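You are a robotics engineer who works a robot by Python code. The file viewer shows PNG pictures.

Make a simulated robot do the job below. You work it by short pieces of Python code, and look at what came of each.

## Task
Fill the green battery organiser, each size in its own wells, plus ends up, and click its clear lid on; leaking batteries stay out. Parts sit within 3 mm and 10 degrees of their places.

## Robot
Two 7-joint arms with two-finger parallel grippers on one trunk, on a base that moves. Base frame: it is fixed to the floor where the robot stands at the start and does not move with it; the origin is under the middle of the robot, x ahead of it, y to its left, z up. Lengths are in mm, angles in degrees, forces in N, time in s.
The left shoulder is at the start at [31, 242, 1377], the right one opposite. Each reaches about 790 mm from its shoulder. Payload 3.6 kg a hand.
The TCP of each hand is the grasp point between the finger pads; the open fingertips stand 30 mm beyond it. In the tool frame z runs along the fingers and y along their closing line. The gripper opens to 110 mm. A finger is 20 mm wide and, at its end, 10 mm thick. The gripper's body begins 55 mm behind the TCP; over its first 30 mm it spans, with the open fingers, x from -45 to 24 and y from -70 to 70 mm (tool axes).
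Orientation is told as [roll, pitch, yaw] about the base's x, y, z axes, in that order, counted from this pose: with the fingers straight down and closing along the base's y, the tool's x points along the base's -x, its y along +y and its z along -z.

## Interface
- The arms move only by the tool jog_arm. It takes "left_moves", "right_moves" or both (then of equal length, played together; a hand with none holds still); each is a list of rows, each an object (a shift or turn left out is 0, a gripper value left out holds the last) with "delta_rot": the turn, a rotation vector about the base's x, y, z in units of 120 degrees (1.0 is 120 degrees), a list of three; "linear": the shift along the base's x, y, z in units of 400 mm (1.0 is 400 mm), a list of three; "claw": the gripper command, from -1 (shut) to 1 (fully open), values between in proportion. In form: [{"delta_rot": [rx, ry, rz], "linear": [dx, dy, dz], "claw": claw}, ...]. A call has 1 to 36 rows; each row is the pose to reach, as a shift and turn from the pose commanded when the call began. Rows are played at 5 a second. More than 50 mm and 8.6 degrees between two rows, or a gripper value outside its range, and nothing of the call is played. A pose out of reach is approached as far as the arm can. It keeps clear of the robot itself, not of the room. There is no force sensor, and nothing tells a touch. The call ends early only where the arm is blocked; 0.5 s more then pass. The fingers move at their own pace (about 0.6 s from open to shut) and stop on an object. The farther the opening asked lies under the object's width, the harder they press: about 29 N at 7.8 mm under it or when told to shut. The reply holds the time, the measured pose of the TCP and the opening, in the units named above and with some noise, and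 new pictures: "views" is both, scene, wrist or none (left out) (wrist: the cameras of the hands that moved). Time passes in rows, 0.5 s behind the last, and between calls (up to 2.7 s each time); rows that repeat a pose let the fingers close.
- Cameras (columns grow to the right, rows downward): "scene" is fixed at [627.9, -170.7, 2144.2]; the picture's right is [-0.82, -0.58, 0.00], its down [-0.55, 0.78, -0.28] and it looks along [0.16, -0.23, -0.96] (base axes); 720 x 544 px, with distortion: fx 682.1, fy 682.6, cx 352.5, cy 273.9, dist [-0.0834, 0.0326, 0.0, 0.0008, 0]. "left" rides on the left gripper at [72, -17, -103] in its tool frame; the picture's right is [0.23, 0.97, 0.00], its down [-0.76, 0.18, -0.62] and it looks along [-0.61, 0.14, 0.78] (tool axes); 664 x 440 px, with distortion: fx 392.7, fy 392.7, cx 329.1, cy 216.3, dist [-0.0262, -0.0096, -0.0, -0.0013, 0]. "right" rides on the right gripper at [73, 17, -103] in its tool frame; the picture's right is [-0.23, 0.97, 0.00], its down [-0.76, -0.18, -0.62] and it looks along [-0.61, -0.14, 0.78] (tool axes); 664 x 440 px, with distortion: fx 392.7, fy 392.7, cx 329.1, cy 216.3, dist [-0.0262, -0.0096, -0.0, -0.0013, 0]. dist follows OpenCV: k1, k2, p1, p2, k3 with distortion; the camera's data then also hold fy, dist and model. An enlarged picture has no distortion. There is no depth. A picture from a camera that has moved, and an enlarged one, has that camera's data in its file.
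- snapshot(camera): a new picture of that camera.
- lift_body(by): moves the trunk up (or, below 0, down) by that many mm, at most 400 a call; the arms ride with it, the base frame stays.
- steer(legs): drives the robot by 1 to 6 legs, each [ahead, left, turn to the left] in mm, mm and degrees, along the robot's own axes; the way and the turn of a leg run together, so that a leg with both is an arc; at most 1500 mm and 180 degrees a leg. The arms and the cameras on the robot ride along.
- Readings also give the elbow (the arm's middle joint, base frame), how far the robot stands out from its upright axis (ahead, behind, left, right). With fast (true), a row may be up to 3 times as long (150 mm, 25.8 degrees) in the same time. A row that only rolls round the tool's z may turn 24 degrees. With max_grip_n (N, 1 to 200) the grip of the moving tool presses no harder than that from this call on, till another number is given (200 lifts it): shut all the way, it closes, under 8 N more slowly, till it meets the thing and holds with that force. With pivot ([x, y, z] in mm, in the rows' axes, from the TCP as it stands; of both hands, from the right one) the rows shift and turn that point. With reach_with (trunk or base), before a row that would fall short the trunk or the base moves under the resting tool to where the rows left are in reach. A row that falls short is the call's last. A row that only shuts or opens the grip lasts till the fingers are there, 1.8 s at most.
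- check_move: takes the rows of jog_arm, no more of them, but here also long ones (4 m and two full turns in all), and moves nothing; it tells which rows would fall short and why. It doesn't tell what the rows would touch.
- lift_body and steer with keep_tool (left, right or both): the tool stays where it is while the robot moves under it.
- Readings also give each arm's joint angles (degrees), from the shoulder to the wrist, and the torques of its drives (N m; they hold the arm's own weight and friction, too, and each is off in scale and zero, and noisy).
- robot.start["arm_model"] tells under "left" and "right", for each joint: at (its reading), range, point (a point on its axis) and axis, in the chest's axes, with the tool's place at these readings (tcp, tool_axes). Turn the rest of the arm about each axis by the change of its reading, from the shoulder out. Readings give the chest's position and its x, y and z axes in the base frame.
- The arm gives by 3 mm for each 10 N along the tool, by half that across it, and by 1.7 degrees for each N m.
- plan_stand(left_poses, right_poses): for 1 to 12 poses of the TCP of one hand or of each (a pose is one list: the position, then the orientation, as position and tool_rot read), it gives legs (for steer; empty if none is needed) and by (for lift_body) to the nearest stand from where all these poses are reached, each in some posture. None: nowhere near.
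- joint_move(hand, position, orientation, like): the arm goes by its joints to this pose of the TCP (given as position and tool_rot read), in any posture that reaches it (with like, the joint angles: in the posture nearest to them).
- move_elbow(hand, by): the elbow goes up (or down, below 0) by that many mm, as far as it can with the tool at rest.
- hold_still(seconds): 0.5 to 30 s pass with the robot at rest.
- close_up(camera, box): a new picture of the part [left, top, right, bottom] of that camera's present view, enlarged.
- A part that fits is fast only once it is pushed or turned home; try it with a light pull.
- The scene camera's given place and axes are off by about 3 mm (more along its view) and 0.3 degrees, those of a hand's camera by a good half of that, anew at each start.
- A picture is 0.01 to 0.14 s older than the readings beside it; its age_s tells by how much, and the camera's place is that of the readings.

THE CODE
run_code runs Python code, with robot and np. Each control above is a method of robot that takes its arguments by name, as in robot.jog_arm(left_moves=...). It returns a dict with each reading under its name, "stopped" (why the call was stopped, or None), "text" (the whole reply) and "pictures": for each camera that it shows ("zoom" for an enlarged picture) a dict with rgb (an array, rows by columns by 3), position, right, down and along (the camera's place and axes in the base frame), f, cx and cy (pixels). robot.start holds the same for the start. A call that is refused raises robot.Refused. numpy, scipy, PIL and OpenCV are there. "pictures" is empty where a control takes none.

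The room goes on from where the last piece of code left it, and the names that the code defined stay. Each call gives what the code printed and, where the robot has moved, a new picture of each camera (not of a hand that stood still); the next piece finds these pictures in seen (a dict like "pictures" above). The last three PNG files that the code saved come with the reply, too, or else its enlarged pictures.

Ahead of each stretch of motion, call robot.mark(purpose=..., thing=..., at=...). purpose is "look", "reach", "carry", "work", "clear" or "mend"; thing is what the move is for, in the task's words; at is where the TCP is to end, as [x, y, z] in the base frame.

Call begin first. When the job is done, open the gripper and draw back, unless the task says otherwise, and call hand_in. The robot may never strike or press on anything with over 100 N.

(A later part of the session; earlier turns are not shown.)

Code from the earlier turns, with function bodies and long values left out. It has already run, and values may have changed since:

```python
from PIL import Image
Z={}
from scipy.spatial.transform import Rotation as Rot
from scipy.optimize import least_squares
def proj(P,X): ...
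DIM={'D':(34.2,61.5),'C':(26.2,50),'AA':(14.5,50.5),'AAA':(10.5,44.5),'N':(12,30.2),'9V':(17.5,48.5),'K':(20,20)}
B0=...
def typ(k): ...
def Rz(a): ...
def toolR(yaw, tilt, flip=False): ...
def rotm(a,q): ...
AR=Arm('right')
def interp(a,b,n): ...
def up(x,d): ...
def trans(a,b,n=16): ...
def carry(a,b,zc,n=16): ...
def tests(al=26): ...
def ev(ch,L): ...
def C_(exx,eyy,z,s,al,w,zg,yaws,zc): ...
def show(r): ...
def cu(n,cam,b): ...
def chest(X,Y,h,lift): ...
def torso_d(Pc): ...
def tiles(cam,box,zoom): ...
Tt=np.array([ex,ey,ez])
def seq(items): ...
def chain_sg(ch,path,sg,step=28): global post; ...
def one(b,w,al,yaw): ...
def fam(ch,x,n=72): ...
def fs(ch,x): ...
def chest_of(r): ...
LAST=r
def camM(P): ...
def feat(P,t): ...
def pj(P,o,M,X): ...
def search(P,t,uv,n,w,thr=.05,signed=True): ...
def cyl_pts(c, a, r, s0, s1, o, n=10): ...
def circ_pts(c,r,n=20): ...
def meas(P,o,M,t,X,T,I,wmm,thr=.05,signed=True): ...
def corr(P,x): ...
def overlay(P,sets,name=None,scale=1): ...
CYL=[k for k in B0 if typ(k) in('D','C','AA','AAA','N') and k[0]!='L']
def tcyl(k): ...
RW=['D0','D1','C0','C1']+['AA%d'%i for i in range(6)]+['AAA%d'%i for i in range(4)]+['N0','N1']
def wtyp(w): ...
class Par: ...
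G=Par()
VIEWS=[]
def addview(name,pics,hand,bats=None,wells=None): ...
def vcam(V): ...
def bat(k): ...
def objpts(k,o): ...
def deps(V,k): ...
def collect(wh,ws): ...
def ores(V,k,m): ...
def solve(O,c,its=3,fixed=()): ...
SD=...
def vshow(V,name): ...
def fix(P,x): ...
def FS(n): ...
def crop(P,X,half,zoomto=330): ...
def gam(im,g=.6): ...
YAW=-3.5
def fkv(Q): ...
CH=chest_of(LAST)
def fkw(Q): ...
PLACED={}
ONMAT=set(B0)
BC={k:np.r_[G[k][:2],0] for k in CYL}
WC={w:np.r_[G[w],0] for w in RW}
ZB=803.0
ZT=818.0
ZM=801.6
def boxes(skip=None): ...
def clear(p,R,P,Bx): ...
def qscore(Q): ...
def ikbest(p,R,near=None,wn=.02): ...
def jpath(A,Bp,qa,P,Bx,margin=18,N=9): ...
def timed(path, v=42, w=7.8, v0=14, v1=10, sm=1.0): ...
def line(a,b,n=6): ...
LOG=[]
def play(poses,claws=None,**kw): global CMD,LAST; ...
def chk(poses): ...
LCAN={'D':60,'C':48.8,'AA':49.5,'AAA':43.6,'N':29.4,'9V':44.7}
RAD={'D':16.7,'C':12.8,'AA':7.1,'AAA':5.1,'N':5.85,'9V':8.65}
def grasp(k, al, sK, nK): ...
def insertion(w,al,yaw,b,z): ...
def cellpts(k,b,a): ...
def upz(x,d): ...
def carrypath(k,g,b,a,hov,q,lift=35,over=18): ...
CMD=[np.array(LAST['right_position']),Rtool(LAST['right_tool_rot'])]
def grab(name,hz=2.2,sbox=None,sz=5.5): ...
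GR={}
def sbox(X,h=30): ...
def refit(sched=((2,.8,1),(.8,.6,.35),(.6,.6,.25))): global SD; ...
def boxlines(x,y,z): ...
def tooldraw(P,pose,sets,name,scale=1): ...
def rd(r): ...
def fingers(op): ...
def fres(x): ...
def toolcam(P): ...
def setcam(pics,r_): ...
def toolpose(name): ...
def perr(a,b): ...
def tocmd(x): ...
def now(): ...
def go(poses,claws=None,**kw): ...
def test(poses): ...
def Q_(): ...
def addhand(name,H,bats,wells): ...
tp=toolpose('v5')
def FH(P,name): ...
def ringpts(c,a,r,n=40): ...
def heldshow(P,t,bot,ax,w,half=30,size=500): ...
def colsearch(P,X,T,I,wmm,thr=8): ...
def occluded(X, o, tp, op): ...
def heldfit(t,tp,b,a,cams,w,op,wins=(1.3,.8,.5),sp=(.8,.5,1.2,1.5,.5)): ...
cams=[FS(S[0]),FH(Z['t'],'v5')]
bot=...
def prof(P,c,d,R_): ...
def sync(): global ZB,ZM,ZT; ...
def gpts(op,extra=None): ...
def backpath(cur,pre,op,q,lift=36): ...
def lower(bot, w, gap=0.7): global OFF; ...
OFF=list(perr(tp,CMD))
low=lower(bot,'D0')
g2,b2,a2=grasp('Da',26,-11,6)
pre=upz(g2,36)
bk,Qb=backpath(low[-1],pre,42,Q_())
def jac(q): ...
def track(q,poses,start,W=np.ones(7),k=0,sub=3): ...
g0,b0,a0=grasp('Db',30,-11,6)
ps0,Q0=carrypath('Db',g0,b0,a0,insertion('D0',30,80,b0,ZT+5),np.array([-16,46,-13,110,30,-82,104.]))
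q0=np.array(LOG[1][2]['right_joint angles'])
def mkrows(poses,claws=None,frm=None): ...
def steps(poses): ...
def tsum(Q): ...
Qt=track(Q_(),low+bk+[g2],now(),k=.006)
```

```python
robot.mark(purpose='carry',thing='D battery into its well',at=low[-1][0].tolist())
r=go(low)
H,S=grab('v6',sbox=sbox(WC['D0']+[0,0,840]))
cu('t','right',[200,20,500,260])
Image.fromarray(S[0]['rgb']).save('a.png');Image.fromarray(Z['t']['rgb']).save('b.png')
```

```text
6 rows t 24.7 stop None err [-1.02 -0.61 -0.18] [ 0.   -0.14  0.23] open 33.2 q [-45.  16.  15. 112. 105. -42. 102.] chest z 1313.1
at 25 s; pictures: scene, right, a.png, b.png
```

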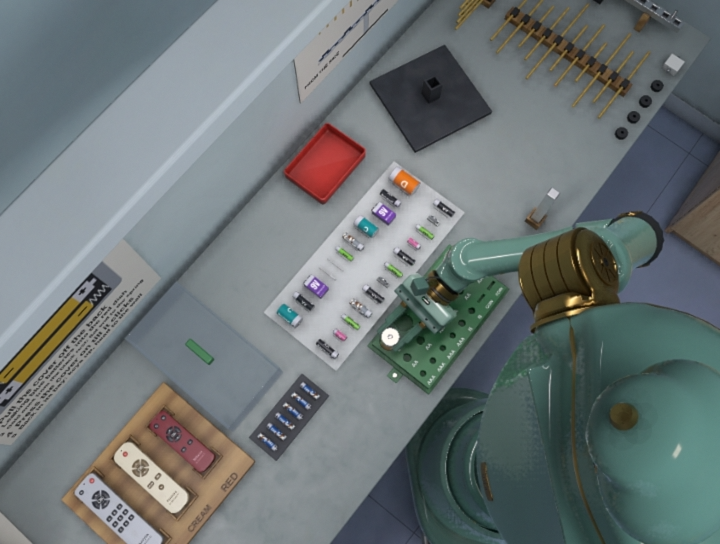

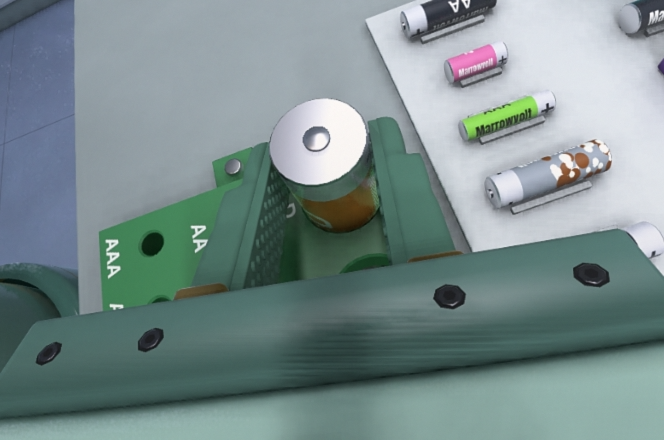

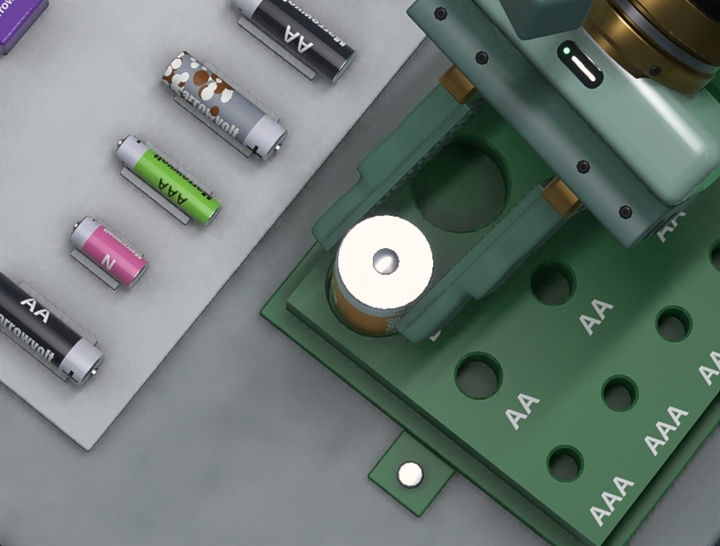

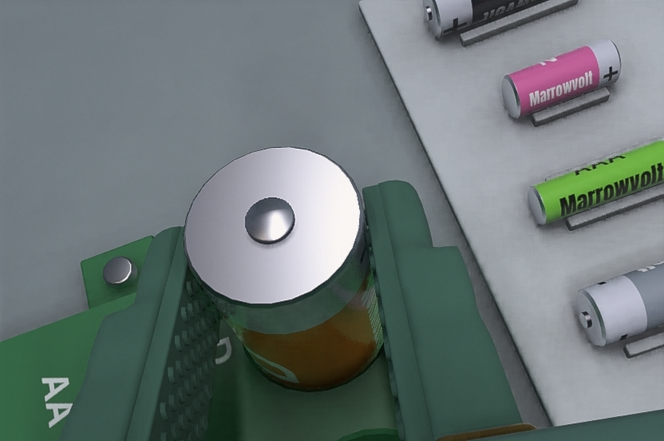

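```python
addhand('v6',H,['AAf','Nb','AAAd'],['AAA0'])
def posefit(name,sched=((2,1.2),(1,.5),(.6,.25))):
    # fit only this view's hand pose against the fixed scene model
    Vs=[V for V in VIEWS if V['name']==name];ix=G.ix[name]
    for wn,c in sched:
        O=[]
        for V in Vs:
            o,M=vcam(V)
            for k in V['bats']+V['wells']:
                m=meas(V['P'],o,M,typ(k) if k in CYL else'well',*objpts(k,o),wn*(1 if k in CYL else .7),.05 if k in CYL else .04)
                if m: O.append((V,k,m))
        if not O: print('nothing seen');break
        def res(x):
            G.x[ix]=x;r=np.concatenate([ores(*o) for o in O])
            return np.r_[np.sign(r)*c*np.sqrt(np.log1p((r/c)**2))/.5,x/G.sg[ix]]
        s=least_squares(res,G.x[ix].copy(),diff_step=None,x_scale=G.sg[ix],max_nfev=12);G.x[ix]=s.x
    if O: r=np.concatenate([ores(*o) for o in O]);print(name,'n',len(r),'med',np.median(np.abs(r)).round(2),'corr',G[name],'sd',np.sqrt(np.diag(np.linalg.inv(s.jac.T@s.jac)))[3:])
    tp=toolpose(name);print('true-cmd',*perr(tp,GR[name]['cmd']));return tp
tp=posefit('v6')
def jpath(A,Bp,qa,P,Bx,margin=18,N=16):
    qb=ikbest(*Bp,qa);Q0=qa+(qb-qa)*np.linspace(0,1,N+1)[:,None]
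    K=3;Bs=np.sin(np.pi*np.linspace(0,1,N+1)[:,None]*np.arange(1,K+1))
    def res(x):
        Q=Q0+Bs@x.reshape(K,7);p,R,pts=fkw(Q);g=p+R[:,:,2]*25
        d=clear(p[1:-1],R[1:-1],P,Bx).min(1);mg=np.minimum(Q-AR.rng[:,0],AR.rng[:,1]-Q)
        dr=np.degrees(np.linalg.norm(Rot.from_matrix(R[1:]@np.swapaxes(R[:-1],1,2)).as_rotvec(),axis=1))
        return np.r_[np.diff(Q,axis=0).ravel()*.5,np.diff(g,axis=0).ravel()*.4,dr*1.6,np.maximum(0,margin-d)*3,np.maximum(0,16-mg[1:-1]).ravel()*1.2,np.maximum(0,Q[1:-1,5]+35)*.6,np.maximum(0,Q[1:-1,1]-72)*.6]
    x=least_squares(res,np.zeros(K*7),max_nfev=25,x_scale=10).x
    t=np.linspace(0,1,41);Q=qa+(qb-qa)*t[:,None]+np.sin(np.pi*t[:,None]*np.arange(1,K+1))@x.reshape(K,7)
    p,R,_=fkw(Q)
    p=p+(A[0]-p[0])*(1-t[:,None])+(Bp[0]-p[-1])*t[:,None]
    ra=Rot.from_matrix(A[1]@R[0].T).as_rotvec();rb=Rot.from_matrix(Bp[1]@R[-1].T).as_rotvec()
    R=Rot.from_rotvec(ra*(1-t[:,None])+rb*t[:,None]).as_matrix()@R
    return list(zip(p,R)),Q
cur=now();bk,Qb=backpath(cur,pre,42,Q_(),lift=38)
Qt=track(Q_(),bk+[g2],cur,k=.006);print(tsum(Qt),steps(bk),test(bk+[g2]))
```

```text
v6 n 226 med 0.07 corr [ 0.02  0.05  0.01  0.54 -0.36  0.5 ] sd [0.31 0.27 0.18]
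true-cmd [-0.22 -0.18 -1.3 ] [-0.05 -0.11  0.14]
back rows 37 clear [ 2.  7. 12. 15. 17. 20. 25. 30. 35. 40. 45. 51. 53. 50. 48. 41. 38. 39. 37. 33. 32. 31. 31. 34. 38. 35. 31. 30. 30. 31. 27. 22. 20. 18. 17. 16.  9.] q end [ -12.   56.   20.   58.  109. -125. -126.] min margin [ 17.  42. 123.  25.  15.  38.  46.]
tracked end [   8.   39.   44.   47.   70. -135. -139.] min margin [ 17.  41.  92.  25.  20. -10.  33.] q6max -41 (np.float64(20.4), np.float64(10.56), np.float64(248.0)) every row is in reach
at 25 s; pictures: scene
```

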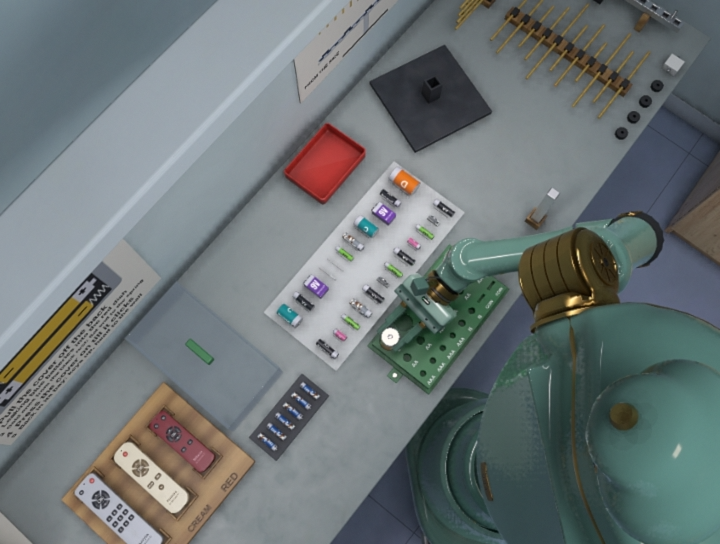

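```python
def jpath(A,Bp,qa,P,Bx,margin=18,N=16,wr=1.2,w6=.6,wq=.5):
    qb=ikbest(*Bp,qa);Q0=qa+(qb-qa)*np.linspace(0,1,N+1)[:,None]
    K=3;Bs=np.sin(np.pi*np.linspace(0,1,N+1)[:,None]*np.arange(1,K+1))
    def res(x):
        Q=Q0+Bs@x.reshape(K,7);p,R,pts=fkw(Q);g=p+R[:,:,2]*25
        d=clear(p[1:-1],R[1:-1],P,Bx).min(1);mg=np.minimum(Q-AR.rng[:,0],AR.rng[:,1]-Q)
        dr=np.degrees(np.linalg.norm(Rot.from_matrix(R[1:]@np.swapaxes(R[:-1],1,2)).as_rotvec(),axis=1))
        return np.r_[np.diff(Q,axis=0).ravel()*wq,np.diff(g,axis=0).ravel()*.4,dr*wr,np.maximum(0,margin-d)*3,np.maximum(0,16-mg[1:-1]).ravel()*1.2,np.maximum(0,Q[1:-1,5]+35)*.6,np.maximum(0,Q[1:-1,1]-72)*.6,np.maximum(0,-112-Q[1:-1,5])*w6]
    x=least_squares(res,np.zeros(K*7),max_nfev=25,x_scale=10).x
    t=np.linspace(0,1,41);Q=qa+(qb-qa)*t[:,None]+np.sin(np.pi*t[:,None]*np.arange(1,K+1))@x.reshape(K,7)
    p,R,_=fkw(Q)
    p=p+(A[0]-p[0])*(1-t[:,None])+(Bp[0]-p[-1])*t[:,None]
    ra=Rot.from_matrix(A[1]@R[0].T).as_rotvec();rb=Rot.from_matrix(Bp[1]@R[-1].T).as_rotvec()
    R=Rot.from_rotvec(ra*(1-t[:,None])+rb*t[:,None]).as_matrix()@R
    return list(zip(p,R)),Q
def route(cur,end,q,P,Bx,lift,over,margin=17,tail=(),verbose=True):
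    A=upz(cur,lift);qa=ikbest(*A,q,5);best=None
    for wr,wq in((1.2,.5),(.5,.8),(.2,1.5)):
        mid,Q=jpath(A,upz(end,over),qa,P,Bx,margin,wr=wr,wq=wq)
        ps=timed([cur]+line(cur,A)[:-1]+mid+line(mid[-1],end,3),sm=.7)
        Qt=track(q,ps+list(tail),cur,k=.006);mg=np.minimum(Qt-AR.rng[:,0],AR.rng[:,1]-Qt).min(0)
        d=clear(np.array([x[0] for x in ps]),np.array([x[1] for x in ps]),P,Bx).min(1)
        sc=min(mg.min(),-Qt[:,5].max()-12,16)-.5*len(ps)+min(d[3:-2].min(),12)
        if best is None or sc>best[0]: best=(sc,ps,Qt,d)
        if min(mg.min(),-Qt[:,5].max()-12)>=15 and d[3:-2].min()>11: break
    sc,ps,Qt,d=best
    if verbose: print('rows',len(ps),'clear',d.round().astype(int).tolist(),tsum(Qt))
    return ps,Qt
def go(poses,claws=None,**kw):
    poses=[tocmd(x) for x in poses];claws=list(claws) if claws is not None else[None]*len(poses)
    while poses:
        n=min(len(poses),36) if len(poses)<=36 else (len(poses)+1)//2
        try: r=play(poses[:n],claws[:n],**kw)
        except robot.Refused as e:
            print('refused, splitting',e);n=n//2;r=play(poses[:n],claws[:n],**kw)
        poses=poses[n:];claws=claws[n:]
        if r['stopped'] or 'short' in r['text']: raise RuntimeError('stopped '+str(r['stopped']))
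    return r
bk,Qt=route(cur,pre,Q_(),gpts(42),boxes(),38,8,tail=[g2])
msg=test(bk+[g2]);print(msg,steps(bk))
if msg.startswith('every'):
    robot.mark(purpose='clear',thing='D battery',at=bk[3][0].tolist())
    go([cur]+bk[:3],[42]*4)
    robot.mark(purpose='reach',thing='second D battery',at=g2[0].tolist())
    go(bk[3:])
    H,S=grab('v7',sbox=sbox(WC['D0']+[0,0,840]))
    cu('t','right',[200,0,480,200])
    Image.fromarray(S[0]['rgb']).save('a.png');Image.fromarray(Z['t']['rgb']).save('b.png')
```

```text
rows 38 clear [2, 7, 12, 16, 18, 23, 29, 36, 41, 47, 53, 59, 56, 56, 49, 44, 43, 45, 39, 36, 34, 33, 33, 37, 34, 30, 28, 29, 29, 30, 28, 22, 20, 18, 17, 16, 16, 9] tracked end [   4.   43.   34.   47.   80. -130. -137.] min margin [ 16.  41. 109.  25.  27.  16.  35.] q6max -40
every row is in reach (np.float64(20.5), np.float64(11.76), np.float64(248.0))
4 rows t 26.8 stop None err [-2.08  0.39 -0.79] [-0.13  0.1  -0.44] open 42.3 q [-50.  21.  18. 120. 105. -43. 103.] chest z 1313.1
35 rows t 34.3 stop None err [-1.68  0.84 -2.07] [-0.07  0.02  0.14] open 42.3 q [  -6.   48.   31.   58.  100. -137. -124.] chest z 1312.7
at 34 s; pictures: scene, right, a.png, b.png
```

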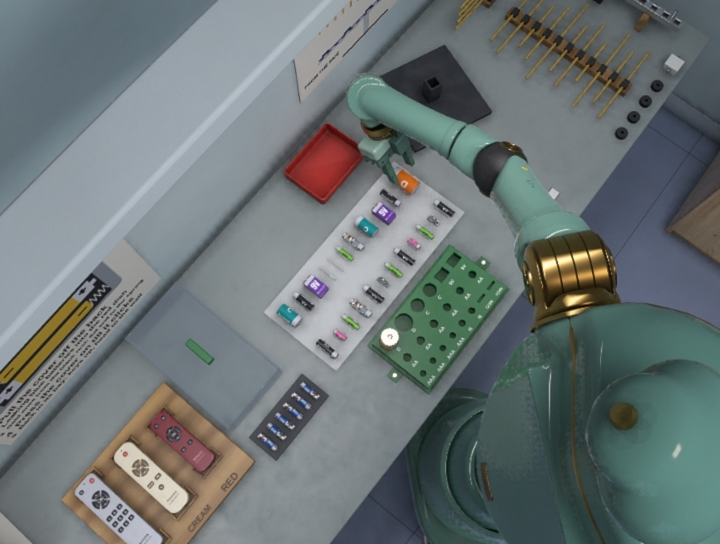

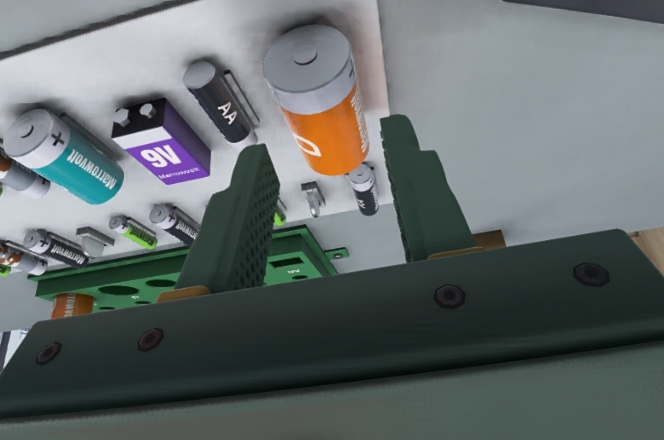

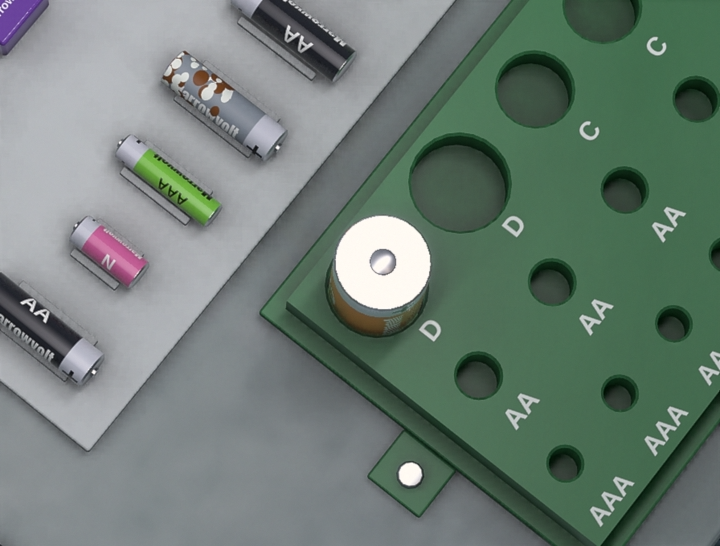

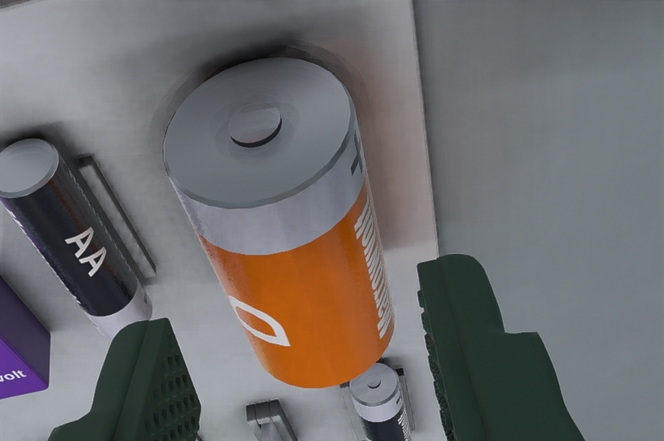

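```python
def collect1(V,wn):
    O=[];o,M=vcam(V);rr=GR[V['name']]['r'] if V['name'] in GR else None
    for k in V['bats']+V['wells']:
        X,T,I=objpts(k,o)
        m=meas(V['P'],o,M,typ(k) if k in CYL else'well',X,T,I,wn*(1 if k in CYL else .7),.05 if k in CYL else .04)
        if m and rr is not None and V['hand']:
            ok=m[2]&~occluded(X,o,rd(rr),rr['right_opening']-1.5);m=(m[0],m[1],ok) if ok.sum()>4 else None
        if m: O.append((V,k,m))
    return O
def collect(wh,ws): return [x for V in VIEWS for x in collect1(V,wh if V['hand'] else ws)]
def posefit(name,sched=((2,1.2),(1,.5),(.6,.25))):
    Vs=[V for V in VIEWS if V['name']==name];ix=G.ix[name]
    for wn,c in sched:
        O=[x for V in Vs for x in collect1(V,wn)]
        if not O: print('nothing seen');break
        def res(x):
            G.x[ix]=x;r=np.concatenate([ores(*o) for o in O])
            return np.r_[np.sign(r)*c*np.sqrt(np.log1p((r/c)**2))/.5,x/G.sg[ix]]
        s=least_squares(res,G.x[ix].copy(),x_scale=G.sg[ix],max_nfev=12);G.x[ix]=s.x
    if O: r=np.concatenate([ores(*o) for o in O]);print(name,'n',len(r),'med',np.median(np.abs(r)).round(2),'corr',G[name],'sd',np.sqrt(np.diag(np.linalg.inv(s.jac.T@s.jac)))[3:],sorted({o[1] for o in O}))
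    tp=toolpose(name);print('true-cmd',*perr(tp,GR[name]['cmd']));return tp
def near(p,keys,C,d): return [k for k in keys if np.hypot(*(C[k]-p)[:2])<d]
addhand('v7',H,['Da','AAa','Ca','AAc','AAd','AAAc'],[])
tp=posefit('v7');refit(((.8,.6,.35),(.6,.6,.25)));sync()
for k in('scene','mount','zmat','ztop','D0','Da'): print(k,G[k],SD[G.ix[k]])
for v in('v4','v5','v6','v7'): print(v,*perr(toolpose(v),GR[v]['cmd']))
tp=toolpose('v7');OFF=list(perr(tp,CMD));OFFW=[np.array([-.2,-.1,-1.5]),np.array([0,-.1,.1])]
def plancarry(k,g,b,a,hov,q,lift=35,over=16):
    return route(g,hov,q,gpts(2*RAD[typ(k)] if typ(k)!='9V' else 26.3,cellpts(k,b,a)),boxes(k),lift,over,tail=[upz(hov,-20)])
g,b,a=grasp('Da',26,-11,6);dn=timed([now()]+line(now(),g),v1=8)
hov=insertion('D1',26,40,b,ZT+5);ps,Qt=plancarry('Da',g,b,a,hov,track(Q_(),dn,now())[-1])
print(test(dn+ps+[upz(hov,-20)]))
```

```text
v7 n 403 med 0.11 corr [-0.09 -0.05 -0.03  1.14 -0.27 -0.57] sd [0.18 0.19 0.16] ['AAAc', 'AAa', 'AAc', 'AAd', 'Ca', 'Da']
true-cmd [-1.36 -0.62 -1.67] [-0.01  0.1   0.09]
5292 0.08990969856132924
scene [-0.01 -0.23 -0.07 -0.06 -0.63  1.94] [0.09 0.09 0.06 2.18 2.17 1.58]
mount [-0.03 -0.05  0.02 -0.01 -0.24 -0.29] [0.05 0.06 0.05 0.26 0.26 0.29]
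zmat [804.13] [0.41]
ztop [819.] [0.43]
D0 [ 721.17 -415.81] [0.33 0.34]
Da [ 888.76 -716.59   -3.36] [0.39 0.38 0.22]
v4 [-0.49  0.97 -1.29] [-0.18  0.02 -0.22]
v5 [-0.35  0.09 -1.72] [ 0.02 -0.06  0.12]
v6 [-0.53 -0.11 -1.18] [-0.03 -0.09  0.16]
v7 [-1.6   0.09 -1.53] [-0.05  0.08  0.14]
rows 23 clear [14, 23, 18, 16, 19, 16, 16, 18, 20, 24, 28, 29, 20, 16, 17, 22, 31, 18, 22, 21, 17, 10, 5] tracked end [-40.  50. -38. 114. -62. -67. -42.] min margin [ 21.  66. 109.  20.  68.  29.  41.] q6max -67
every row is in reach
at 34 s; pictures: scene
```

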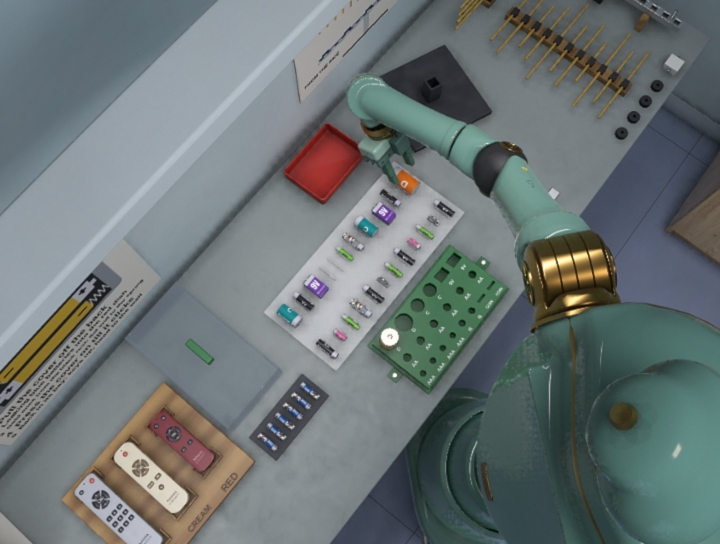

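```python
WID={'D':33.2,'C':25.5,'AA':14.2,'AAA':10.2,'N':11.7,'9V':26.2}
VN=[7];HIST=[]
def newview(bats,wells,X):
    VN[0]+=1;nm='v%d'%VN[0];H,S=grab(nm,sbox=sbox(X));addhand(nm,H,bats,wells);return nm,H,S
def blend(poses,o1):
    # shift the poses so that the aim offset goes over from OFF to o1 along the path
    global OFF
    o0=OFF;OFF=[np.array(o1[0],float),np.array(o1[1],float)];n=len(poses);out=[]
    for i,(p,R) in enumerate(poses):
        f=1-np.clip((i-2)/max(1,n-6),0,1);out.append((p+(OFF[0]-o0[0])*f,Rot.from_rotvec(np.radians(OFF[1]-o0[1])*f).as_matrix()@R))
    return out
def pickcarry(k,w,g,dn,ps,op,name):
    t=typ(k);robot.mark(purpose='reach',thing=name,at=g[0].tolist())
    r=go(dn+[g,g],[op]*(len(dn)+1)+[max(0,WID[t]-8.5)])
    if abs(r['right_opening']-WID[t])>1.2: print('ODD OPENING');return False
    robot.mark(purpose='carry',thing=name+' to its well',at=ps[-1][0].tolist())
    ONMAT.discard(k);go(blend(ps,OFFW));return True
def hover(k,w,b,a,fitit=True):
    global OFF,S,H,tp,cams
    t=typ(k);free=[x for x in RW if x not in PLACED and x!=w]
    nm,H,S=newview([x for x in CYL if x in ONMAT and Tt[0]@BC[x]<880],near(WC[w],free,WC,130),WC[w]+[0,0,840])
    tp=posefit(nm);OFF=list(perr(tp,CMD));HIST.append((nm,w,OFF))
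    u,v=proj(toolcam(GR[nm]['full']),b+a*LCAN[t]*.6)[0];hh=60+RAD[t]*3.2
    P=cu('t','right',[max(0,u-hh*1.5),max(0,v-hh),u+hh*1.5,v+hh]);setcam([P],LAST)
    cams=[FS(S[0]),FH(P,nm)];Image.fromarray(S[0]['rgb']).save('a.png');Image.fromarray(P['rgb']).save('b.png')
    if fitit:
        for c in([cams[0]],cams): bot,ax=heldfit(t,tp,b,a,c,w,LAST['right_opening'])
        return bot,ax
if pickcarry('Da','D1',g,dn,ps,42,'second D battery'): bot,ax=hover('Da','D1',b,a)
```

```text
5 rows t 35.8 stop None err [-1.13 -0.25 -2.71] [-0.13  0.28  0.19] open 33.3 q [   1.   47.   27.   47.   88. -127. -136.] chest z 1312.7
23 rows t 41.0 stop None err [-0.87  2.03 -1.07] [-0.11  0.19 -0.22] open 33.3 q [-44.  51. -34. 120. -60. -66. -46.] chest z 1311.4
v8 n 390 med 0.1 corr [-0.04  0.12  0.02  0.49 -0.51  0.64] sd [0.3  0.28 0.16] ['AAAc', 'AAAd', 'AAd', 'AAe', 'AAf', 'Nb']
true-cmd [-0.73  1.81 -2.4 ] [-0.22  0.23 -0.25]
in-hand x [0.46 0.09 0.32 0.61 0.27 0.1  0.06] foot-well [-0.8   1.75  4.28] lean deg [ 0.   -0.36]
in-hand x [ 0.51 -0.    0.77  0.29  0.13  0.09  0.13  0.01  0.17] foot-well [-1.04  1.54  4.73] lean deg [ 0.18 -0.06]
at 41 s; pictures: scene, right, a.png, b.png, fit.png
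```

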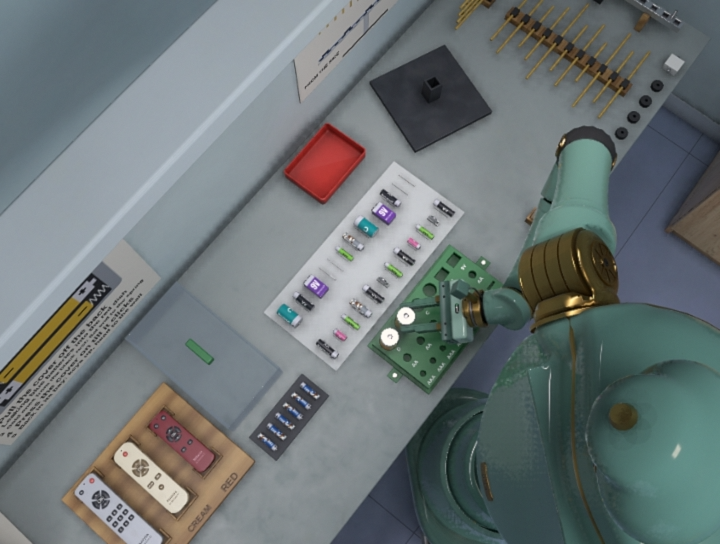

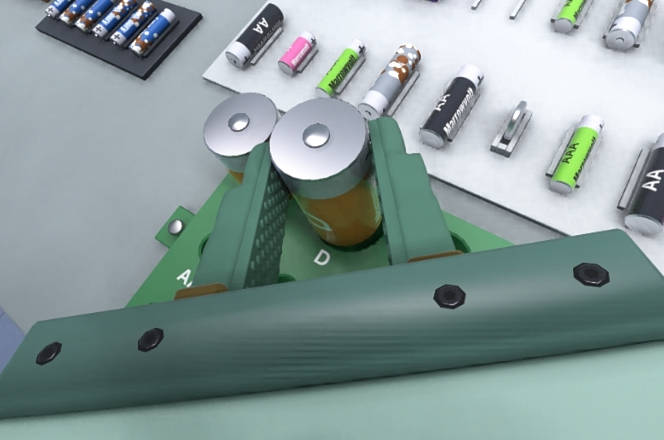

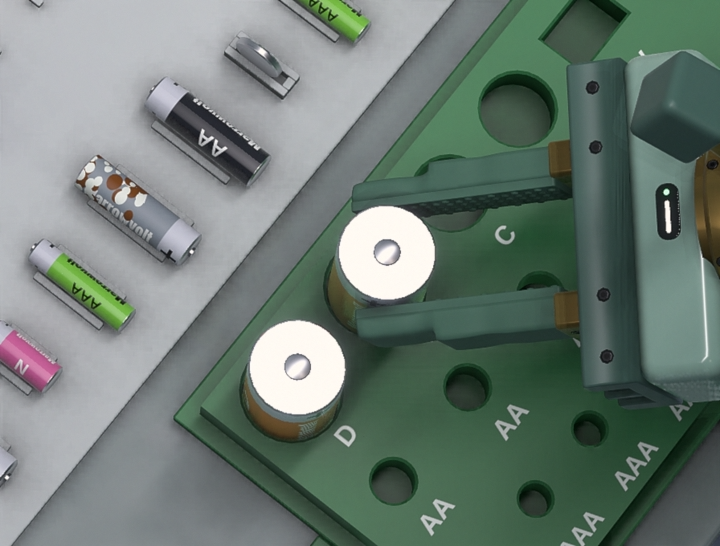

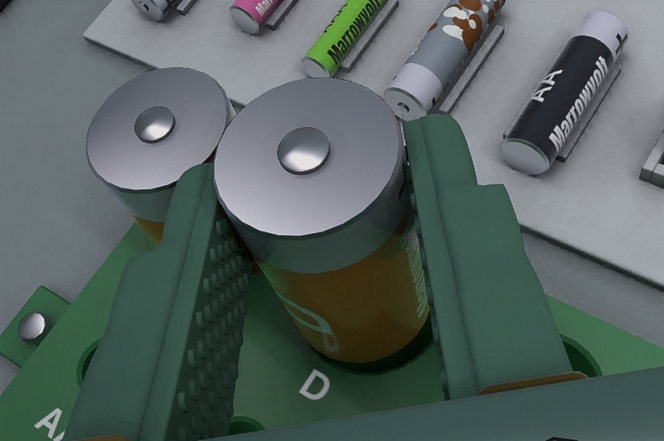

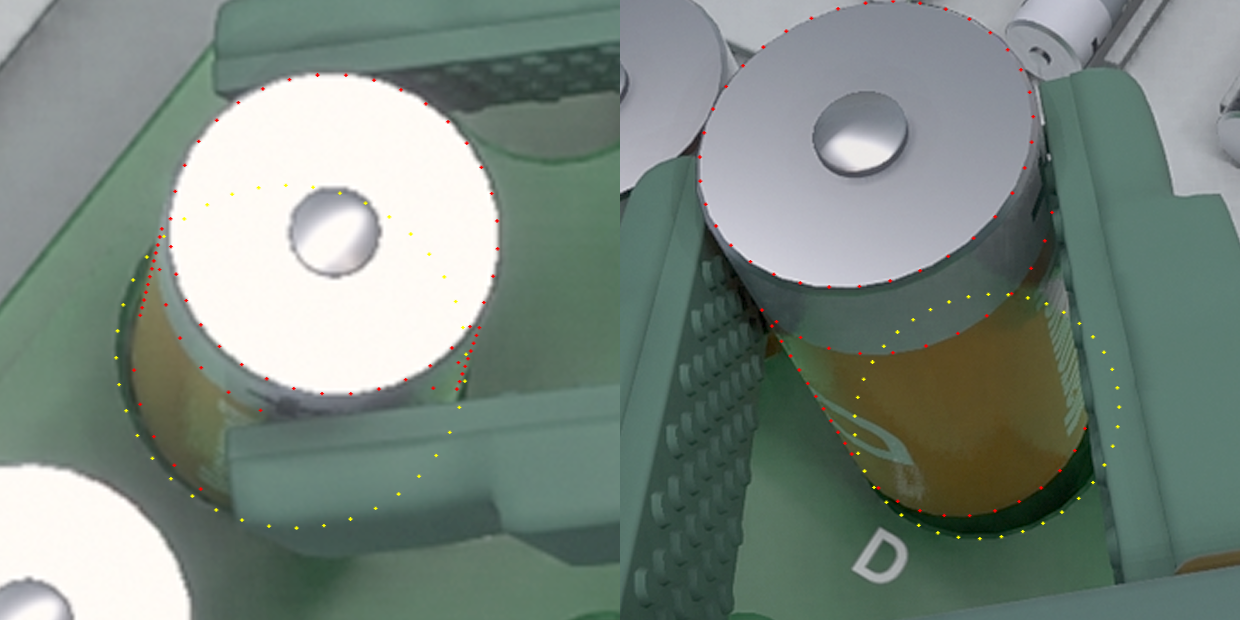

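```python
def grasp(k,al,sK,nK,opt='A'):
    t=typ(k);s=B0[k][3];a=Rz(YAW)@[s,0,0];c=BC[k]+[0,0,ZM+RAD[t]]
    bot=c-a*(DIM[t][1]/2-.3 if t!='9V' else LCAN[t]/2)
    R=toolR(YAW,-al*s,(s>0)==(opt=='A'));K=bot+a*(LCAN[t]+sK);K[2]=ZM+nK
    p=K-R@[10 if opt=='A' else -10,0,30];return (p,R),R.T@(bot-p),R.T@a
def insertion(w,al,yaw,b,z,opt='A'):
    R=toolR(YAW+yaw,90-al,opt=='A');return (WC[w]+[0,0,z]-R@b,R)
def handsig(): return robot.snapshot(camera='right')['pictures']['right']
def seat(k,w,bot,name,gap=.7):
    low=lower(bot,w,gap);robot.mark(purpose='carry',thing=name+' into its well',at=low[-1][0].tolist())
    r=go(low);PLACED[w]=k;t=typ(k);free=[x for x in RW if x not in PLACED]
    old=Z['t'];P=cu('t2','right',old['_box']) if '_box' in old else None
    nm,H,S=newview([x for x in CYL if x in ONMAT and Tt[0]@BC[x]<880],near(WC[w],free,WC,130),WC[w]+[0,0,840])
    tp=posefit(nm);d=perr(tp,now())[0];print('seat error',d)
    Image.fromarray(S[0]['rgb']).save('a.png');return d
d=seat('Da','D1',bot,'second D battery')
def plannext(k,w,al,yaws,sK,nK,opt='A',op=None,lift=38,pre_h=34,clift=35):
    t=typ(k);op=op or WID[t]+8.5
    g,b,a=grasp(k,al,sK,nK,opt);pre=upz(g,pre_h)
    bk,Qt=route(now(),pre,Q_(),gpts(max(op,LAST['right_opening']+5)),boxes(),lift,8,tail=[g])
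    print('grasp clearance',np.sort(clear(g[0][None],g[1][None],gpts(op)[24:] if 0 else gpts(op),boxes(k)[1:])[0])[:1])
    for yaw in yaws:
        hov=insertion(w,al,yaw,b,ZT+5,opt);ps,Q2=plancarry(k,g,b,a,hov,Qt[-1],clift)
        print(' yaw',yaw,test(bk+[g]+ps+[upz(hov,-20)])[:200])
    return dict(k=k,w=w,al=al,sK=sK,nK=nK,opt=opt,op=op,bk=bk,g=g,yaw=yaws[0],clift=clift)
NX=plannext('Cb','C0',50,(45,65,85),-12,4,'B')
```

```text
6 rows t 42.4 stop None err [-0.21  0.37 -1.24] [ 0.06  0.19 -0.25] open 33.3 q [-42.  49. -36. 115. -63. -65. -43.] chest z 1311.4
v9 n 373 med 0.09 corr [ 0.04 -0.01 -0.09 -0.07  0.09  0.41] sd [0.27 0.21 0.14] ['AA0', 'AAAc', 'AAAd', 'AAd', 'AAe', 'AAf', 'Nb']
true-cmd [-0.64  0.68 -1.83] [ 0.08  0.16 -0.09]
seat error [ 0.09 -1.13  0.56]
rows 11 clear [-3, 6, 22, 32, 22, 17, 25, 24, 21, 20, 13] tracked end [ -0.  20. -22.  96.  -8. -85. -73.] min margin [ 20.  43. 112.  18. 103.  73.  95.] q6max -66
grasp clearance [7.41]
rows 26 clear [13, 22, 21, 17, 13, 13, 19, 31, 37, 21, 16, 18, 33, 47, 40, 35, 41, 38, 20, -4, -12, -9, 0, 11, 9, 5] tracked end [-54.  -3.  23. 126.  49. -40. -21.] min margin [  8.  15. 123.  10. 114.  74.  96.] q6max -40
 yaw 45 every row is in reach
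rows 22 clear [13, 23, 22, 19, 17, 17, 19, 20, 19, 26, 23, 17, 19, 17, 19, 22, 16, 17, 17, 15, 12, 5] tracked end [-49.  -2.  32. 122.  77. -60. -47.] min margin [ 14.  21. 113.  15.  86.  74.  96.] q6max -60
 yaw 65 every row is in reach
rows 20 clear [13, 24, 22, 20, 20, 17, 18, 25, 22, 17, 20, 19, 21, 19, 17, 17, 17, 17, 16, 5] tracked end [-40.  -1.  40. 117.  92. -86. -57.] min margin [ 23.  22. 106.  18.  70.  65.  96.] q6max -86
 yaw 85 every row is in reach
at 42 s; pictures: scene, right, a.png
```

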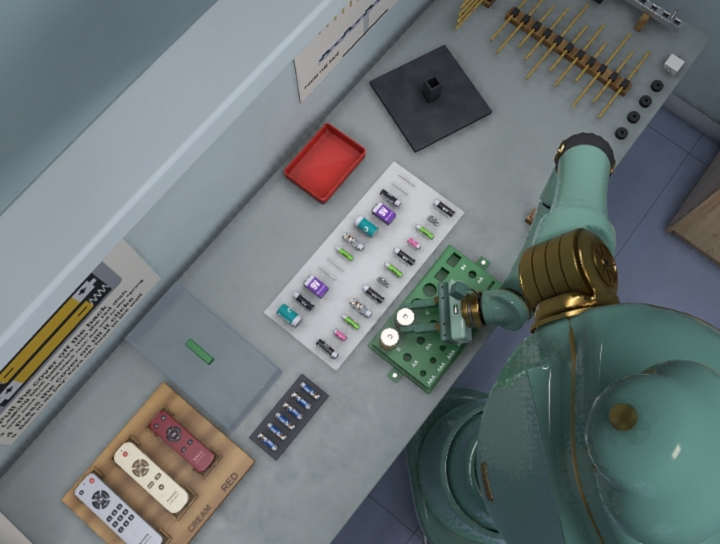

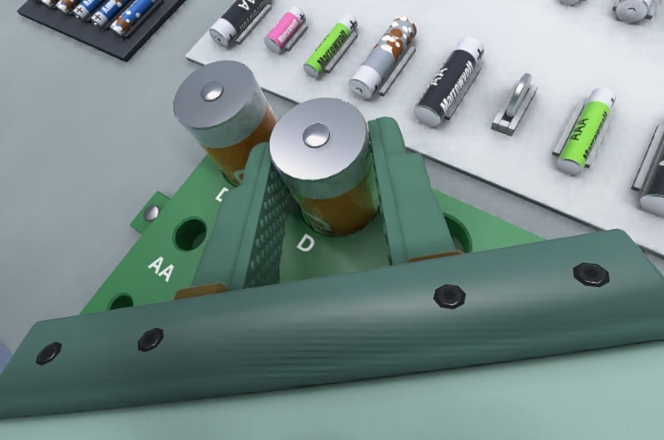

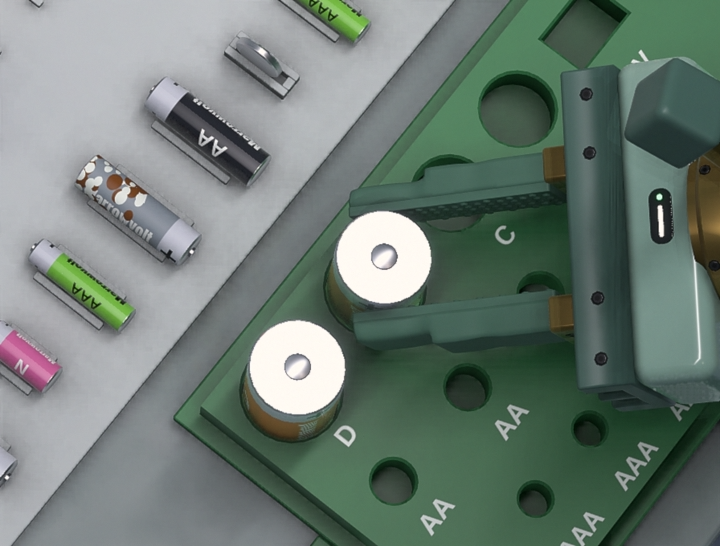

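```python
_boxes=boxes
def boxes(skip=None):
    Bx=_boxes(skip);r=np.zeros(len(Bx));n=len(PLACED)
    for i,k in enumerate(PLACED.values()):
        if typ(k) not in('9V','K'): r[len(Bx)-n+i]=DIM[typ(k)][0]/2-.01
    return np.c_[Bx,r]
def clear(p,R,P,Bx):
    X=(np.einsum('nij,mj->nmi',R,P)+p[:,None])@Tt.T
    c=(Bx[:,0:6:2]+Bx[:,1:6:2])/2;h=(Bx[:,1:6:2]-Bx[:,0:6:2])/2;r=Bx[:,6]
    q=np.abs(X[:,:,None]-c)-h;qa=q[...,0]+r;qb=q[...,1]+r
    dxy=np.hypot(np.maximum(qa,0),np.maximum(qb,0))+np.minimum(np.maximum(qa,qb),0)-r;dz=q[...,2]
    return (np.hypot(np.maximum(dxy,0),np.maximum(dz,0))+np.minimum(np.maximum(dxy,dz),0)).min(-1)
OFFP=[np.array([-1.,.5,-1.5]),np.array([-.05,.05,0])]
def leave(NX,rel,name,prevname):
    global OFF,S,H,tp
    cur=now();bk=NX['bk'];k=NX['k']
    n=next(i for i,x in enumerate(bk) if x[0][2]>cur[0][2]+33)+1
    cl=[rel]*(n+1)+list(np.linspace(rel,NX['op'],5)[1:])+[NX['op']]*40
    ps=[cur]+blend(bk,OFFP)[:];ps[0]=now();ps.append(ps[-1])
    robot.mark(purpose='reach',thing=name,at=NX['g'][0].tolist())
    go(ps,cl[:len(ps)])
def pregrasp(NX,yaw=None):
    global OFF,S,H,tp
    k=NX['k'];nm,H,S=newview(near(BC[k],[x for x in CYL if x in ONMAT],BC,150),[],WC[list(PLACED)[-1]]+[0,0,840])
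    tp=posefit(nm);OFF=list(perr(tp,CMD));HIST.append((nm,k,OFF))
    g,b,a=grasp(k,NX['al'],NX['sK'],NX['nK'],NX['opt']);dn=timed([now()]+line(now(),g),v1=8)
    hov=insertion(NX['w'],NX['al'],NX['yaw'] if yaw is None else yaw,b,ZT+5,NX['opt']);ps,Qt=plancarry(k,g,b,a,hov,track(Q_(),dn,now())[-1],NX['clift'])
    msg=test(dn+ps+[upz(hov,-20)]);print(msg[:250]);NX.update(g=g,b=b,a=a,dn=dn,ps=ps+[ps[-1]],ok=msg.startswith('every'))
    Image.fromarray(S[0]['rgb']).save('a.png')
    P=FH(H[0],nm);F=GR[nm]['full'];setcam([F],LAST);F=FH(F,nm)
    sets=[(proj(F,X@g[1].T+g[0]),(255,0,0)) for X,_ in fingers(NX['op'])]
    Image.fromarray(overlay(F,sets,scale=2)[:520,300:1000]).save('b.png')
NX=plannext('Cb','C0',50,(80,),-12,4,'B')
leave(NX,39,'C battery','second D battery');pregrasp(NX)
```

```text
rows 11 clear [2, 6, 21, 36, 25, 17, 26, 22, 20, 19, 13] tracked end [ -0.  21. -24.  96.  -7. -86. -72.] min margin [ 20.  44. 112.  17. 103.  72.  97.] q6max -66
grasp clearance [7.41]
rows 21 clear [13, 23, 24, 22, 19, 18, 17, 17, 23, 30, 22, 16, 18, 19, 20, 21, 16, 16, 15, 16, 5] tracked end [-50.  10.  30. 118.  88. -63. -55.] min margin [ 13.  33. 115.  17.  76.  73.  97.] q6max -63
 yaw 80 every row is in reach
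13 rows t 45.5 stop None err [-0.45 -0.05 -0.87] [-0.   -0.25  0.28] open 33.7 q [ -2.  21. -20. 104.  -4. -91. -76.] chest z 1311.8
v10 n 154 med 0.16 corr [ 0.    0.04  0.04  0.41 -0.16 -0.23] sd [0.3  0.29 0.42] ['AAb', 'Cb']
true-cmd [-1.27 -0.94 -0.76] [-0.09 -0.22  0.14]
rows 21 clear [13, 23, 24, 22, 19, 18, 17, 17, 23, 30, 22, 16, 18, 19, 20, 21, 16, 16, 15, 16, 5] tracked end [-50.   9.  30. 118.  88. -64. -55.] min margin [ 13.  32. 114.  17.  75.  73.  97.] q6max -64
every row is in reach
at 45 s; pictures: scene, right, a.png, b.png
```

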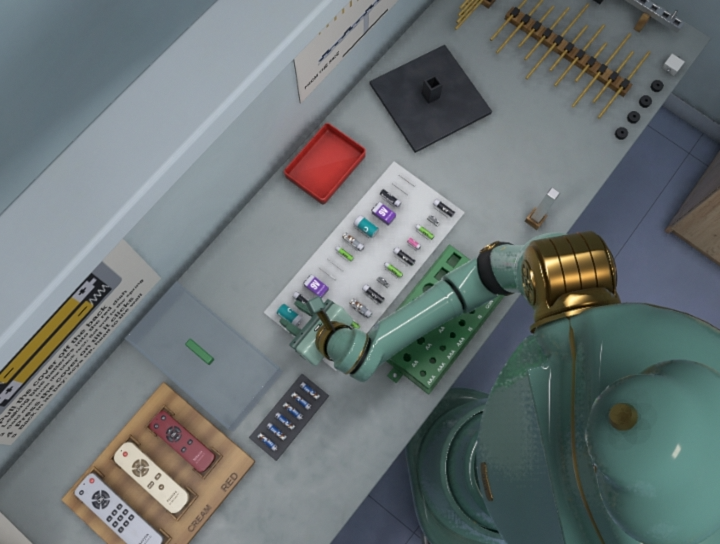

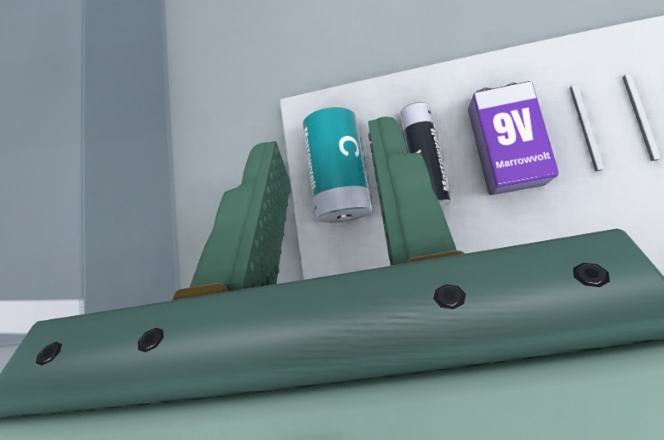

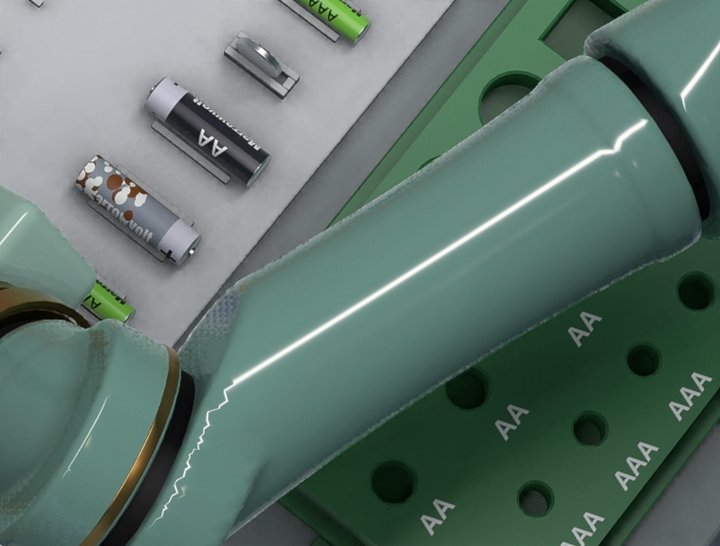

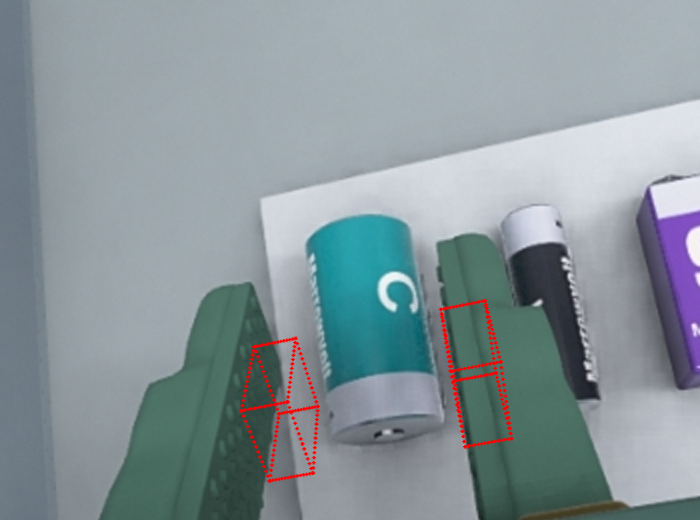

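```python
OFFW=[np.array([-.6,.3,-1.5]),np.array([0,0,0.])]
def run(NX,name):
    if NX['ok'] and pickcarry(NX['k'],NX['w'],NX['g'],NX['dn'],NX['ps'],NX['op'],name): return hover(NX['k'],NX['w'],NX['b'],NX['a'])
bot,ax=run(NX,'C battery')
```

```text
5 rows t 46.9 stop None err [ 0.47  0.21 -0.73] [-0.14 -0.02 -0.14] open 24.9 q [  0.  20. -23.  96.  -7. -86. -73.] chest z 1311.8
22 rows t 51.7 stop None err [-1.6   0.17  0.14] [-0.1   0.02  0.  ] open 24.6 q [-50.   7.  34. 123.  88. -70. -51.] chest z 1311.9
v11 n 476 med 0.23 corr [-0.12  0.   -0.31  0.16 -0.7   0.57] sd [0.23 0.19 0.13] ['AA0', 'AA1', 'AA2', 'AAA1', 'AAA2', 'AAA3', 'AAAc', 'AAAd', 'AAd', 'AAe', 'C1']
true-cmd [-1.49  1.13 -0.06] [-0.09 -0.29 -0.04]
in-hand x [-0.66 -0.85  1.06 -1.77  0.02  0.02  0.08] foot-well [0.34 1.01 7.52] lean deg [-0.72 -1.63]
in-hand x [-0.4  -0.7   2.05 -1.97 -0.25  0.03  0.05  0.14 -0.01] foot-well [0.11 1.46 8.51] lean deg [-0.51 -1.88]
at 52 s; pictures: scene, right, a.png, b.png, fit.png
```

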